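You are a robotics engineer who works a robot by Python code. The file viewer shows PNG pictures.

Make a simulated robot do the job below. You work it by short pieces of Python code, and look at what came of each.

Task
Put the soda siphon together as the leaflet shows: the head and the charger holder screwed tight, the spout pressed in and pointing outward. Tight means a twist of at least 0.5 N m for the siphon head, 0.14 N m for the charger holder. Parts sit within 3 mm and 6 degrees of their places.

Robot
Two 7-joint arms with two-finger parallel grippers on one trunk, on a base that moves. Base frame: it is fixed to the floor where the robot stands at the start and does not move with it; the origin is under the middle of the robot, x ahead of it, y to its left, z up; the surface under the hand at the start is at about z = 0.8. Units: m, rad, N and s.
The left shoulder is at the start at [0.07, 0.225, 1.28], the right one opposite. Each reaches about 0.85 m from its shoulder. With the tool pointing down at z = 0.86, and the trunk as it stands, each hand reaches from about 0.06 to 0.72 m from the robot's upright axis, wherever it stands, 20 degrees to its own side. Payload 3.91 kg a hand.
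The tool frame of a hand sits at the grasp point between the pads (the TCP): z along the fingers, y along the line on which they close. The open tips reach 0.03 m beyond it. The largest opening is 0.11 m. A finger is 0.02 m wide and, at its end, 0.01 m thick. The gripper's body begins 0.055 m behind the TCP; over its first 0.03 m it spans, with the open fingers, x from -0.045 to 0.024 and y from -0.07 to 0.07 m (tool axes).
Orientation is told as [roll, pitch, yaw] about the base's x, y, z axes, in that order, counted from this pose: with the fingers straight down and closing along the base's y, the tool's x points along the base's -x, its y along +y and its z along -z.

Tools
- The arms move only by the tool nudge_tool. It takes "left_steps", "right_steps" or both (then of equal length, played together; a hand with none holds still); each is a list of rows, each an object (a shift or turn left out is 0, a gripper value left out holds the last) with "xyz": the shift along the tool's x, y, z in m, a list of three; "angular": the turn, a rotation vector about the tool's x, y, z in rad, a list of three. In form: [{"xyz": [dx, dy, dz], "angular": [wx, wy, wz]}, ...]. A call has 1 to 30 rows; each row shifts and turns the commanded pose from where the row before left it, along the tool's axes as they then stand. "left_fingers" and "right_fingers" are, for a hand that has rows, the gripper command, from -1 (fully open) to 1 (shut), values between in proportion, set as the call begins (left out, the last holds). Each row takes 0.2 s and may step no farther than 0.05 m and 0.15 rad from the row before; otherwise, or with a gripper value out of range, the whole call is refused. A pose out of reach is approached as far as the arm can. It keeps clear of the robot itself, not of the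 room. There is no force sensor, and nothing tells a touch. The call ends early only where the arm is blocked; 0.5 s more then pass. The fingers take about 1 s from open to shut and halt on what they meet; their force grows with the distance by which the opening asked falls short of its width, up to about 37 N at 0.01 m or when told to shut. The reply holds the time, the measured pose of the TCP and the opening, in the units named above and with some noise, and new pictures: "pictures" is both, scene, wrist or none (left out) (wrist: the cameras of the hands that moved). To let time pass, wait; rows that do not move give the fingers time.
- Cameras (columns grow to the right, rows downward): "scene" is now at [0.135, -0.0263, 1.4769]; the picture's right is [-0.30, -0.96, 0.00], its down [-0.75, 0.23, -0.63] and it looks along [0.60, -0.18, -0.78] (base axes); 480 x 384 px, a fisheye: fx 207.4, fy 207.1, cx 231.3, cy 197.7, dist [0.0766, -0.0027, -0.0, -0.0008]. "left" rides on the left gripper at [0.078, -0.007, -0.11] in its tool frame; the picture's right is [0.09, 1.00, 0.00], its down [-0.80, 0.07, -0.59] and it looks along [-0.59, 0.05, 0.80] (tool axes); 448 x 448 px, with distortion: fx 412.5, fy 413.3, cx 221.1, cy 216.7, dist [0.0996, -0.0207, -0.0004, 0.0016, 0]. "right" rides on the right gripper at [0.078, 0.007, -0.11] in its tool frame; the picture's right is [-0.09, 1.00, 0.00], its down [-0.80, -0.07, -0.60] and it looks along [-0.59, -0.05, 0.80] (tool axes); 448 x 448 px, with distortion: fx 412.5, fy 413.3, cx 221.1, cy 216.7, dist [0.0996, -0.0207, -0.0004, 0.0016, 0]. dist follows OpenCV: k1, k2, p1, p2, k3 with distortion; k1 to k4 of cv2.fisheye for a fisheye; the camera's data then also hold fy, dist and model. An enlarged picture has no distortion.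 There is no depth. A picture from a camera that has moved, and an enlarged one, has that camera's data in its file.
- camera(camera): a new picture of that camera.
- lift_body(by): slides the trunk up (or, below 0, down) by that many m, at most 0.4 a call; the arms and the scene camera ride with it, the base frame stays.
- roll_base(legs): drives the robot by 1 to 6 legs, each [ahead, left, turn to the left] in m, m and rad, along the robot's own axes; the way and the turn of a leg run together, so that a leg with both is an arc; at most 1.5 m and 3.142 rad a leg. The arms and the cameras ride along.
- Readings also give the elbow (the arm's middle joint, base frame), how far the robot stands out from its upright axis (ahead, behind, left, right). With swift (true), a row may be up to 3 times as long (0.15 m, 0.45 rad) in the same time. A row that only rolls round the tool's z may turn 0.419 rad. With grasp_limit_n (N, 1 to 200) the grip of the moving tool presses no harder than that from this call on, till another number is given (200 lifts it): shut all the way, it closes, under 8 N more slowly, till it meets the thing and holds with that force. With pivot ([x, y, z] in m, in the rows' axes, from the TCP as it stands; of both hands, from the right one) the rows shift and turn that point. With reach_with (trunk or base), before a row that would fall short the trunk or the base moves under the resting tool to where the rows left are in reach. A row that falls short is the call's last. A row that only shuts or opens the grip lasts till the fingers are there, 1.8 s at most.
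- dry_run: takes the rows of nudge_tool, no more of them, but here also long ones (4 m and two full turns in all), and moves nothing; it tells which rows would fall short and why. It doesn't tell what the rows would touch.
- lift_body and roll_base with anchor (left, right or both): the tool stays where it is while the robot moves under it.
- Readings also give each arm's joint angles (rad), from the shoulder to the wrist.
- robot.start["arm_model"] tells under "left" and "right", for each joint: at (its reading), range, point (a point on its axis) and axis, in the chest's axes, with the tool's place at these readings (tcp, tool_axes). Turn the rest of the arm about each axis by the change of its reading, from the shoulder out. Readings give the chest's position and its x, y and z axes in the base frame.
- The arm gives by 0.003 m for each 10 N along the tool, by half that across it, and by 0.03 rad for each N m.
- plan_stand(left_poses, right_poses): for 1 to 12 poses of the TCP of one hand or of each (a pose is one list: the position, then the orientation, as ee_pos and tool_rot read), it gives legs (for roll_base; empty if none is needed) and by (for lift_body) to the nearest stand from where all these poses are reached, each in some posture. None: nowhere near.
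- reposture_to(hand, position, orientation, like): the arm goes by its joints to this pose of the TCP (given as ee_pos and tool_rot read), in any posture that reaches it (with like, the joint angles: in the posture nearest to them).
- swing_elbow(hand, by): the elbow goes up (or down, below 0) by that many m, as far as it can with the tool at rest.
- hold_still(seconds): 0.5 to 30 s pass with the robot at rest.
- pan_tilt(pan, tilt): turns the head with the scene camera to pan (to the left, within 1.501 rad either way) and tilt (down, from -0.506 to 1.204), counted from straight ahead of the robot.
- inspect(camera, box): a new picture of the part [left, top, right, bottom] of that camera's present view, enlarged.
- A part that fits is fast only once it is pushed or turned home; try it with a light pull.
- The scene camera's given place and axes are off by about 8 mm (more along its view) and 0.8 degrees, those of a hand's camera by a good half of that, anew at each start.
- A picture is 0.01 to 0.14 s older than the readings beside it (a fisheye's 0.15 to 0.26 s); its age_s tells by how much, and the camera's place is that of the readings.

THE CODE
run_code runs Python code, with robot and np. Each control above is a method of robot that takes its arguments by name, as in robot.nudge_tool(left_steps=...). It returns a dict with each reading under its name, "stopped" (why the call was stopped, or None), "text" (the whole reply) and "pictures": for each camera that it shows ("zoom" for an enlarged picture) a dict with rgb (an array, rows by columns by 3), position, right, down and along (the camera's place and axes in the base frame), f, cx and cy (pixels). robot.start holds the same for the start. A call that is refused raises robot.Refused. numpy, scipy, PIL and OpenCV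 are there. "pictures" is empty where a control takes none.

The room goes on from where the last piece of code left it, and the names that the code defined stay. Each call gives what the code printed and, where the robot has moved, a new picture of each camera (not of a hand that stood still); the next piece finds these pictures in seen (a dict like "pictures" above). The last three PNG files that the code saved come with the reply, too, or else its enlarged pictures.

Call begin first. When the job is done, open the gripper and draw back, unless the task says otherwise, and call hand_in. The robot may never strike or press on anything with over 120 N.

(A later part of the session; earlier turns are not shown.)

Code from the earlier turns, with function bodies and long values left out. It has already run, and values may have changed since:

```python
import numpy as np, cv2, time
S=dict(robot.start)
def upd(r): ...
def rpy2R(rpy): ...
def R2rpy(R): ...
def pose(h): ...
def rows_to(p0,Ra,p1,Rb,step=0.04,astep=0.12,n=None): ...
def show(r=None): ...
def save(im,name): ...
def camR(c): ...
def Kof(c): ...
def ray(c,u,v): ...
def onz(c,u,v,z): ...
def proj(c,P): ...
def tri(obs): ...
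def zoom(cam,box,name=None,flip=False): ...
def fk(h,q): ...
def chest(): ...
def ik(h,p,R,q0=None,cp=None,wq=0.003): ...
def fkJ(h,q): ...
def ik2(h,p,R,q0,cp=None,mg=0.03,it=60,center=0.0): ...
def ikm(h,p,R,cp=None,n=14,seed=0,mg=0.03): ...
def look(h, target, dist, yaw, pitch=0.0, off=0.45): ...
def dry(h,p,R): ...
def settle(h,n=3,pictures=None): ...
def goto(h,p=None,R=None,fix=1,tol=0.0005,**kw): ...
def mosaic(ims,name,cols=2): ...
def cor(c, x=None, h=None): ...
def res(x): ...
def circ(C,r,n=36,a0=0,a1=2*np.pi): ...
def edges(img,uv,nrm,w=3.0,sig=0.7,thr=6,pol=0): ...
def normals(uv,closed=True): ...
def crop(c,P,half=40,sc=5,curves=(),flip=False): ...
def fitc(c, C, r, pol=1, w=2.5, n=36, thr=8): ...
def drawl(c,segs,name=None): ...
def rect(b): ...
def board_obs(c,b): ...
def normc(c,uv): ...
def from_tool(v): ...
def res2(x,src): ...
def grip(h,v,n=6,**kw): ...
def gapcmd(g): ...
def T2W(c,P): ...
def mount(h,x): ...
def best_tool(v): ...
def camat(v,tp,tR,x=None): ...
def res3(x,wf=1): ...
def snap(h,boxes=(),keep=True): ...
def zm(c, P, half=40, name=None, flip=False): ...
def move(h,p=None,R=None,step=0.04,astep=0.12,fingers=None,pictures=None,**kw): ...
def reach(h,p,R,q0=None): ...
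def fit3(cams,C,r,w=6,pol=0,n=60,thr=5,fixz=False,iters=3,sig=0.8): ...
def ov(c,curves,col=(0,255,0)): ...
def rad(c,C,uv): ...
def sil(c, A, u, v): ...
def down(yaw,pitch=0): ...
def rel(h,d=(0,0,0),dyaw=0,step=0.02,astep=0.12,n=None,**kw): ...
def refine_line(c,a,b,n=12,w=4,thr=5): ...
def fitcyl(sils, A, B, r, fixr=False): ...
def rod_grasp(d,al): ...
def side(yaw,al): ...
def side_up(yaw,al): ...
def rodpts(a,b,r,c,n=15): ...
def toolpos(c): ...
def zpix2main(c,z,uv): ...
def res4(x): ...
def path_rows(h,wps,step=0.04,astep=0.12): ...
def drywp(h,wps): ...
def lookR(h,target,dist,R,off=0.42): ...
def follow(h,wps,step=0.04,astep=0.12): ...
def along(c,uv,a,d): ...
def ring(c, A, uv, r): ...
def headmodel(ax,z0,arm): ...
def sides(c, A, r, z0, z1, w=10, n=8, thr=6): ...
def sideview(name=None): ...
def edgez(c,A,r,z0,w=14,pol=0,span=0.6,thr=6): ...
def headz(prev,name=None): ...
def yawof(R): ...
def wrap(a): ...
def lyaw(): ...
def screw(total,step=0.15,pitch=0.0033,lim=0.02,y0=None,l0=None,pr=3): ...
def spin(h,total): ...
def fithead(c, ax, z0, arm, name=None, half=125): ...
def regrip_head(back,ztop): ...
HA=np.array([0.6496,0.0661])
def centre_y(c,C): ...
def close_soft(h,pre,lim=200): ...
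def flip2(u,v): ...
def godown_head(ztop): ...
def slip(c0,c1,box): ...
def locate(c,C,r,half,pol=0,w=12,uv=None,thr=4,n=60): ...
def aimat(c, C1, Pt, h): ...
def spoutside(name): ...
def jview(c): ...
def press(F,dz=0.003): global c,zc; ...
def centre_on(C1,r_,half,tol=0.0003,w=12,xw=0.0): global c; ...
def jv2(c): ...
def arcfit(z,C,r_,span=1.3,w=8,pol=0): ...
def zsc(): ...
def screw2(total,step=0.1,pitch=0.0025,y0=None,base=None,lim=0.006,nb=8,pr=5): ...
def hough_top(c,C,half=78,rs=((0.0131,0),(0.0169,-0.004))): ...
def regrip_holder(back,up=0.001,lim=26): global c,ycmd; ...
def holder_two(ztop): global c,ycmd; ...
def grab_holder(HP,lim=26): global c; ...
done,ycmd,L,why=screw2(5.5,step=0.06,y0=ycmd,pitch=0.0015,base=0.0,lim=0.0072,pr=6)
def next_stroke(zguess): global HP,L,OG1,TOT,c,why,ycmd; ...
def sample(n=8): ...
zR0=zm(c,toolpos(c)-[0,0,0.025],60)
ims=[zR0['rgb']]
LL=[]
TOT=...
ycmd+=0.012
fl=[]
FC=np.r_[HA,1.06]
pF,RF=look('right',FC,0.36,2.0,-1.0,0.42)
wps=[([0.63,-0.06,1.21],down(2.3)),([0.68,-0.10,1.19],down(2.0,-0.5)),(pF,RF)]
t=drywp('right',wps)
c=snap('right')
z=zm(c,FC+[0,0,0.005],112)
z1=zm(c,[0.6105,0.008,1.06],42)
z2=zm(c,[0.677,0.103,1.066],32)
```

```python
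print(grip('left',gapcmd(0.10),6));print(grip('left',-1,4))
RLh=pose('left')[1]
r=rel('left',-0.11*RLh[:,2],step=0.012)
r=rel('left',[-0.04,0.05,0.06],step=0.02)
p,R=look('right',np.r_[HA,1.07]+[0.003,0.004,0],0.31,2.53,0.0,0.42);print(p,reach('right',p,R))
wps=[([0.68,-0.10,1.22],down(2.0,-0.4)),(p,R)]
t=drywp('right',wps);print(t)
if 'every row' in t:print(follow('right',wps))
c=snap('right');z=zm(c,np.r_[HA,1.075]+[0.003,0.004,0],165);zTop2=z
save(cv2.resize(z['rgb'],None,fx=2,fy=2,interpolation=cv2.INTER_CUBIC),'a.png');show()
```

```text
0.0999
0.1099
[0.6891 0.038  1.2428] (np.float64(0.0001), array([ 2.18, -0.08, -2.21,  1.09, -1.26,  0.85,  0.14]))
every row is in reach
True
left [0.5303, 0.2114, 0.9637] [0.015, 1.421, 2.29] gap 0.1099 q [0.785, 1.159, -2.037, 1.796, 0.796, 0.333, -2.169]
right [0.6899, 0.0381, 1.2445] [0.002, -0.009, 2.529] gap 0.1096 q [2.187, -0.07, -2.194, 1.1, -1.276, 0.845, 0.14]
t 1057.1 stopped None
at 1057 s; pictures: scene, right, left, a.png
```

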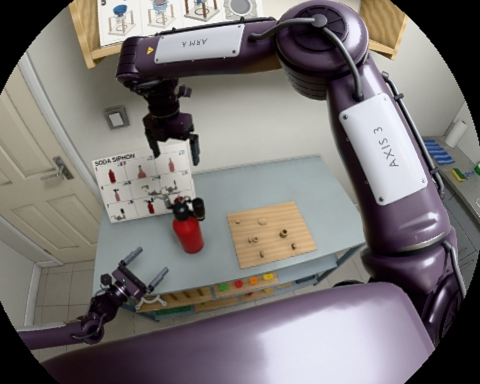

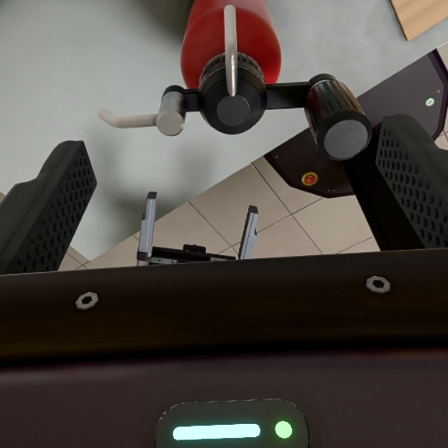

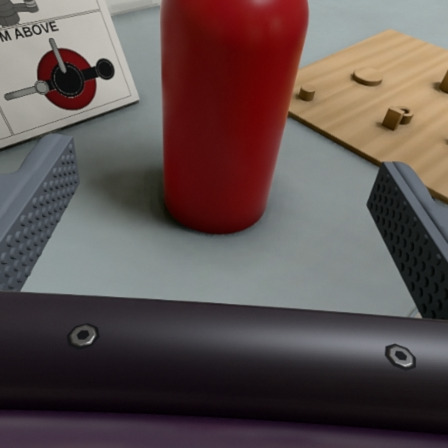

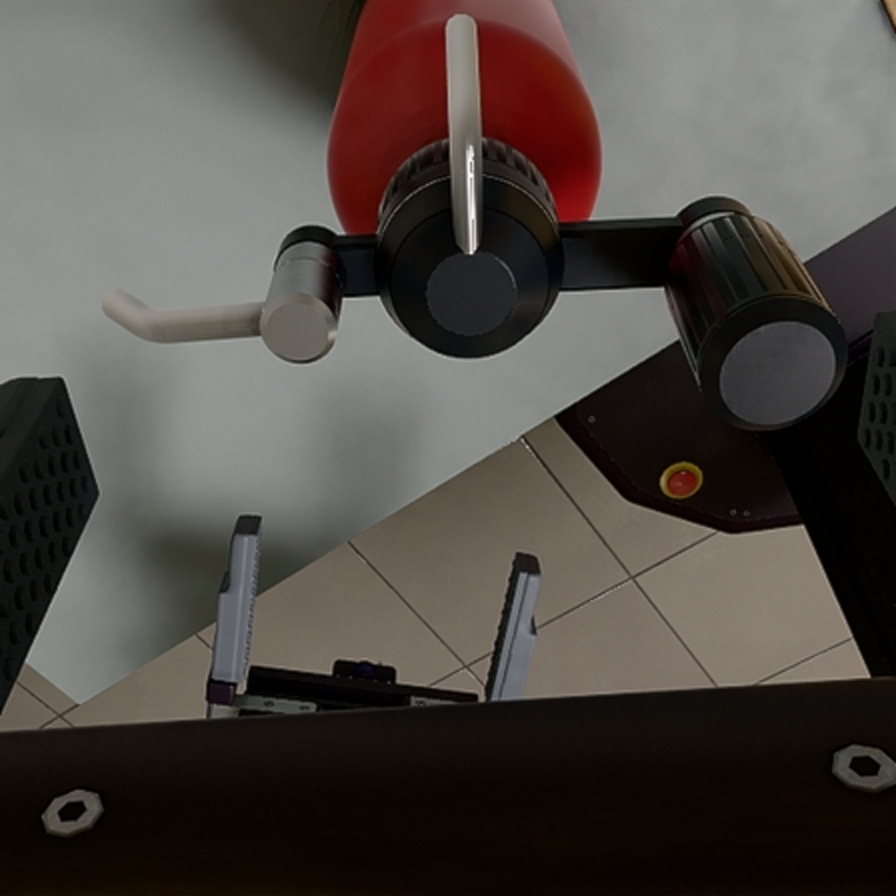

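```python
z=zTop2
a=onz(z,297/2,333/2,1.0845);b=onz(z,778/2,375/2,1.1193);h=onz(z,471/2,293/2,1.0668);p1=onz(z,250/2,319/2,1.0765);p2=onz(z,165/2,325/2,1.0765)
print(a,b,h,'arm',np.arctan2(*(a-b)[[1,0]]),'pipe',np.arctan2(*(p2-p1)[[1,0]]),np.arctan2(*(p2-a)[[1,0]]))
print(follow('right',[([0.62,-0.12,1.24],down(2.2)),([0.54,-0.27,1.20],down(1.6))]))
r=move('left',[0.50,0.26,1.05],side_up(-0.87,-0.25))
cl=snap('left');z=zm(cl,np.r_[HA,1.04],135,'a.png')
zs=zoom('scene',[90,130,330,290],'b.png');show()
```

```text
[0.6766 0.1014 1.0845] [0.6071 0.0099 1.1193] [0.65   0.0647 1.0668] arm 0.9211766847795521 pipe 0.9446562312745338 0.9109775798322838
True
left [0.5005, 0.2622, 1.0514] [3.14, 1.32, -0.869] gap 0.1099 q [0.637, 1.227, -1.988, 1.754, 1.283, 0.649, -1.951]
right [0.5378, -0.2708, 1.2016] [0.007, 0.003, 1.606] gap 0.1096 q [2.545, 1.031, -2.4, 2.037, -1.431, 0.422, 0.799]
t 1062.7 stopped None
at 1063 s; pictures: scene, right, left, a.png, b.png
```

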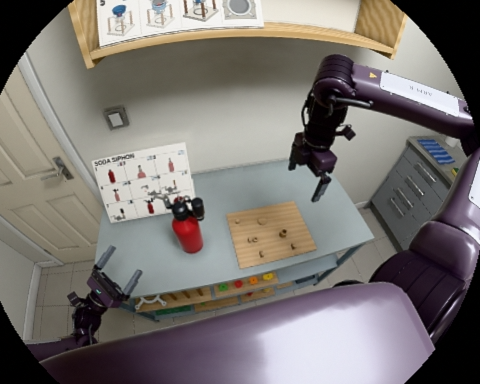

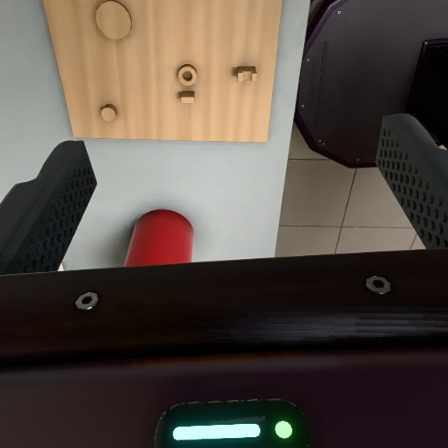

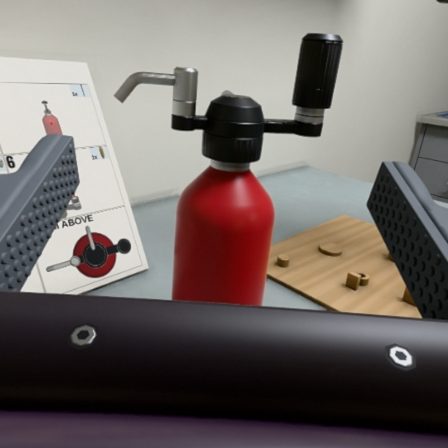

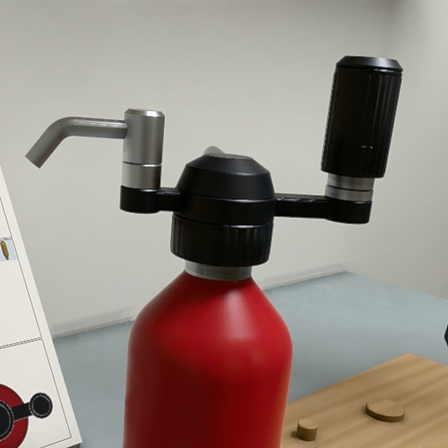

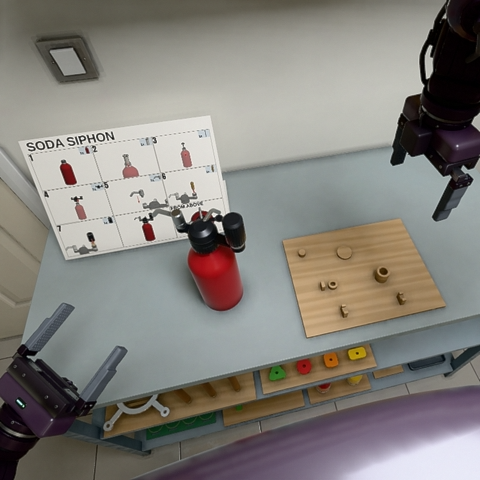

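Request:
hand_in()

```text
Handed in.
```

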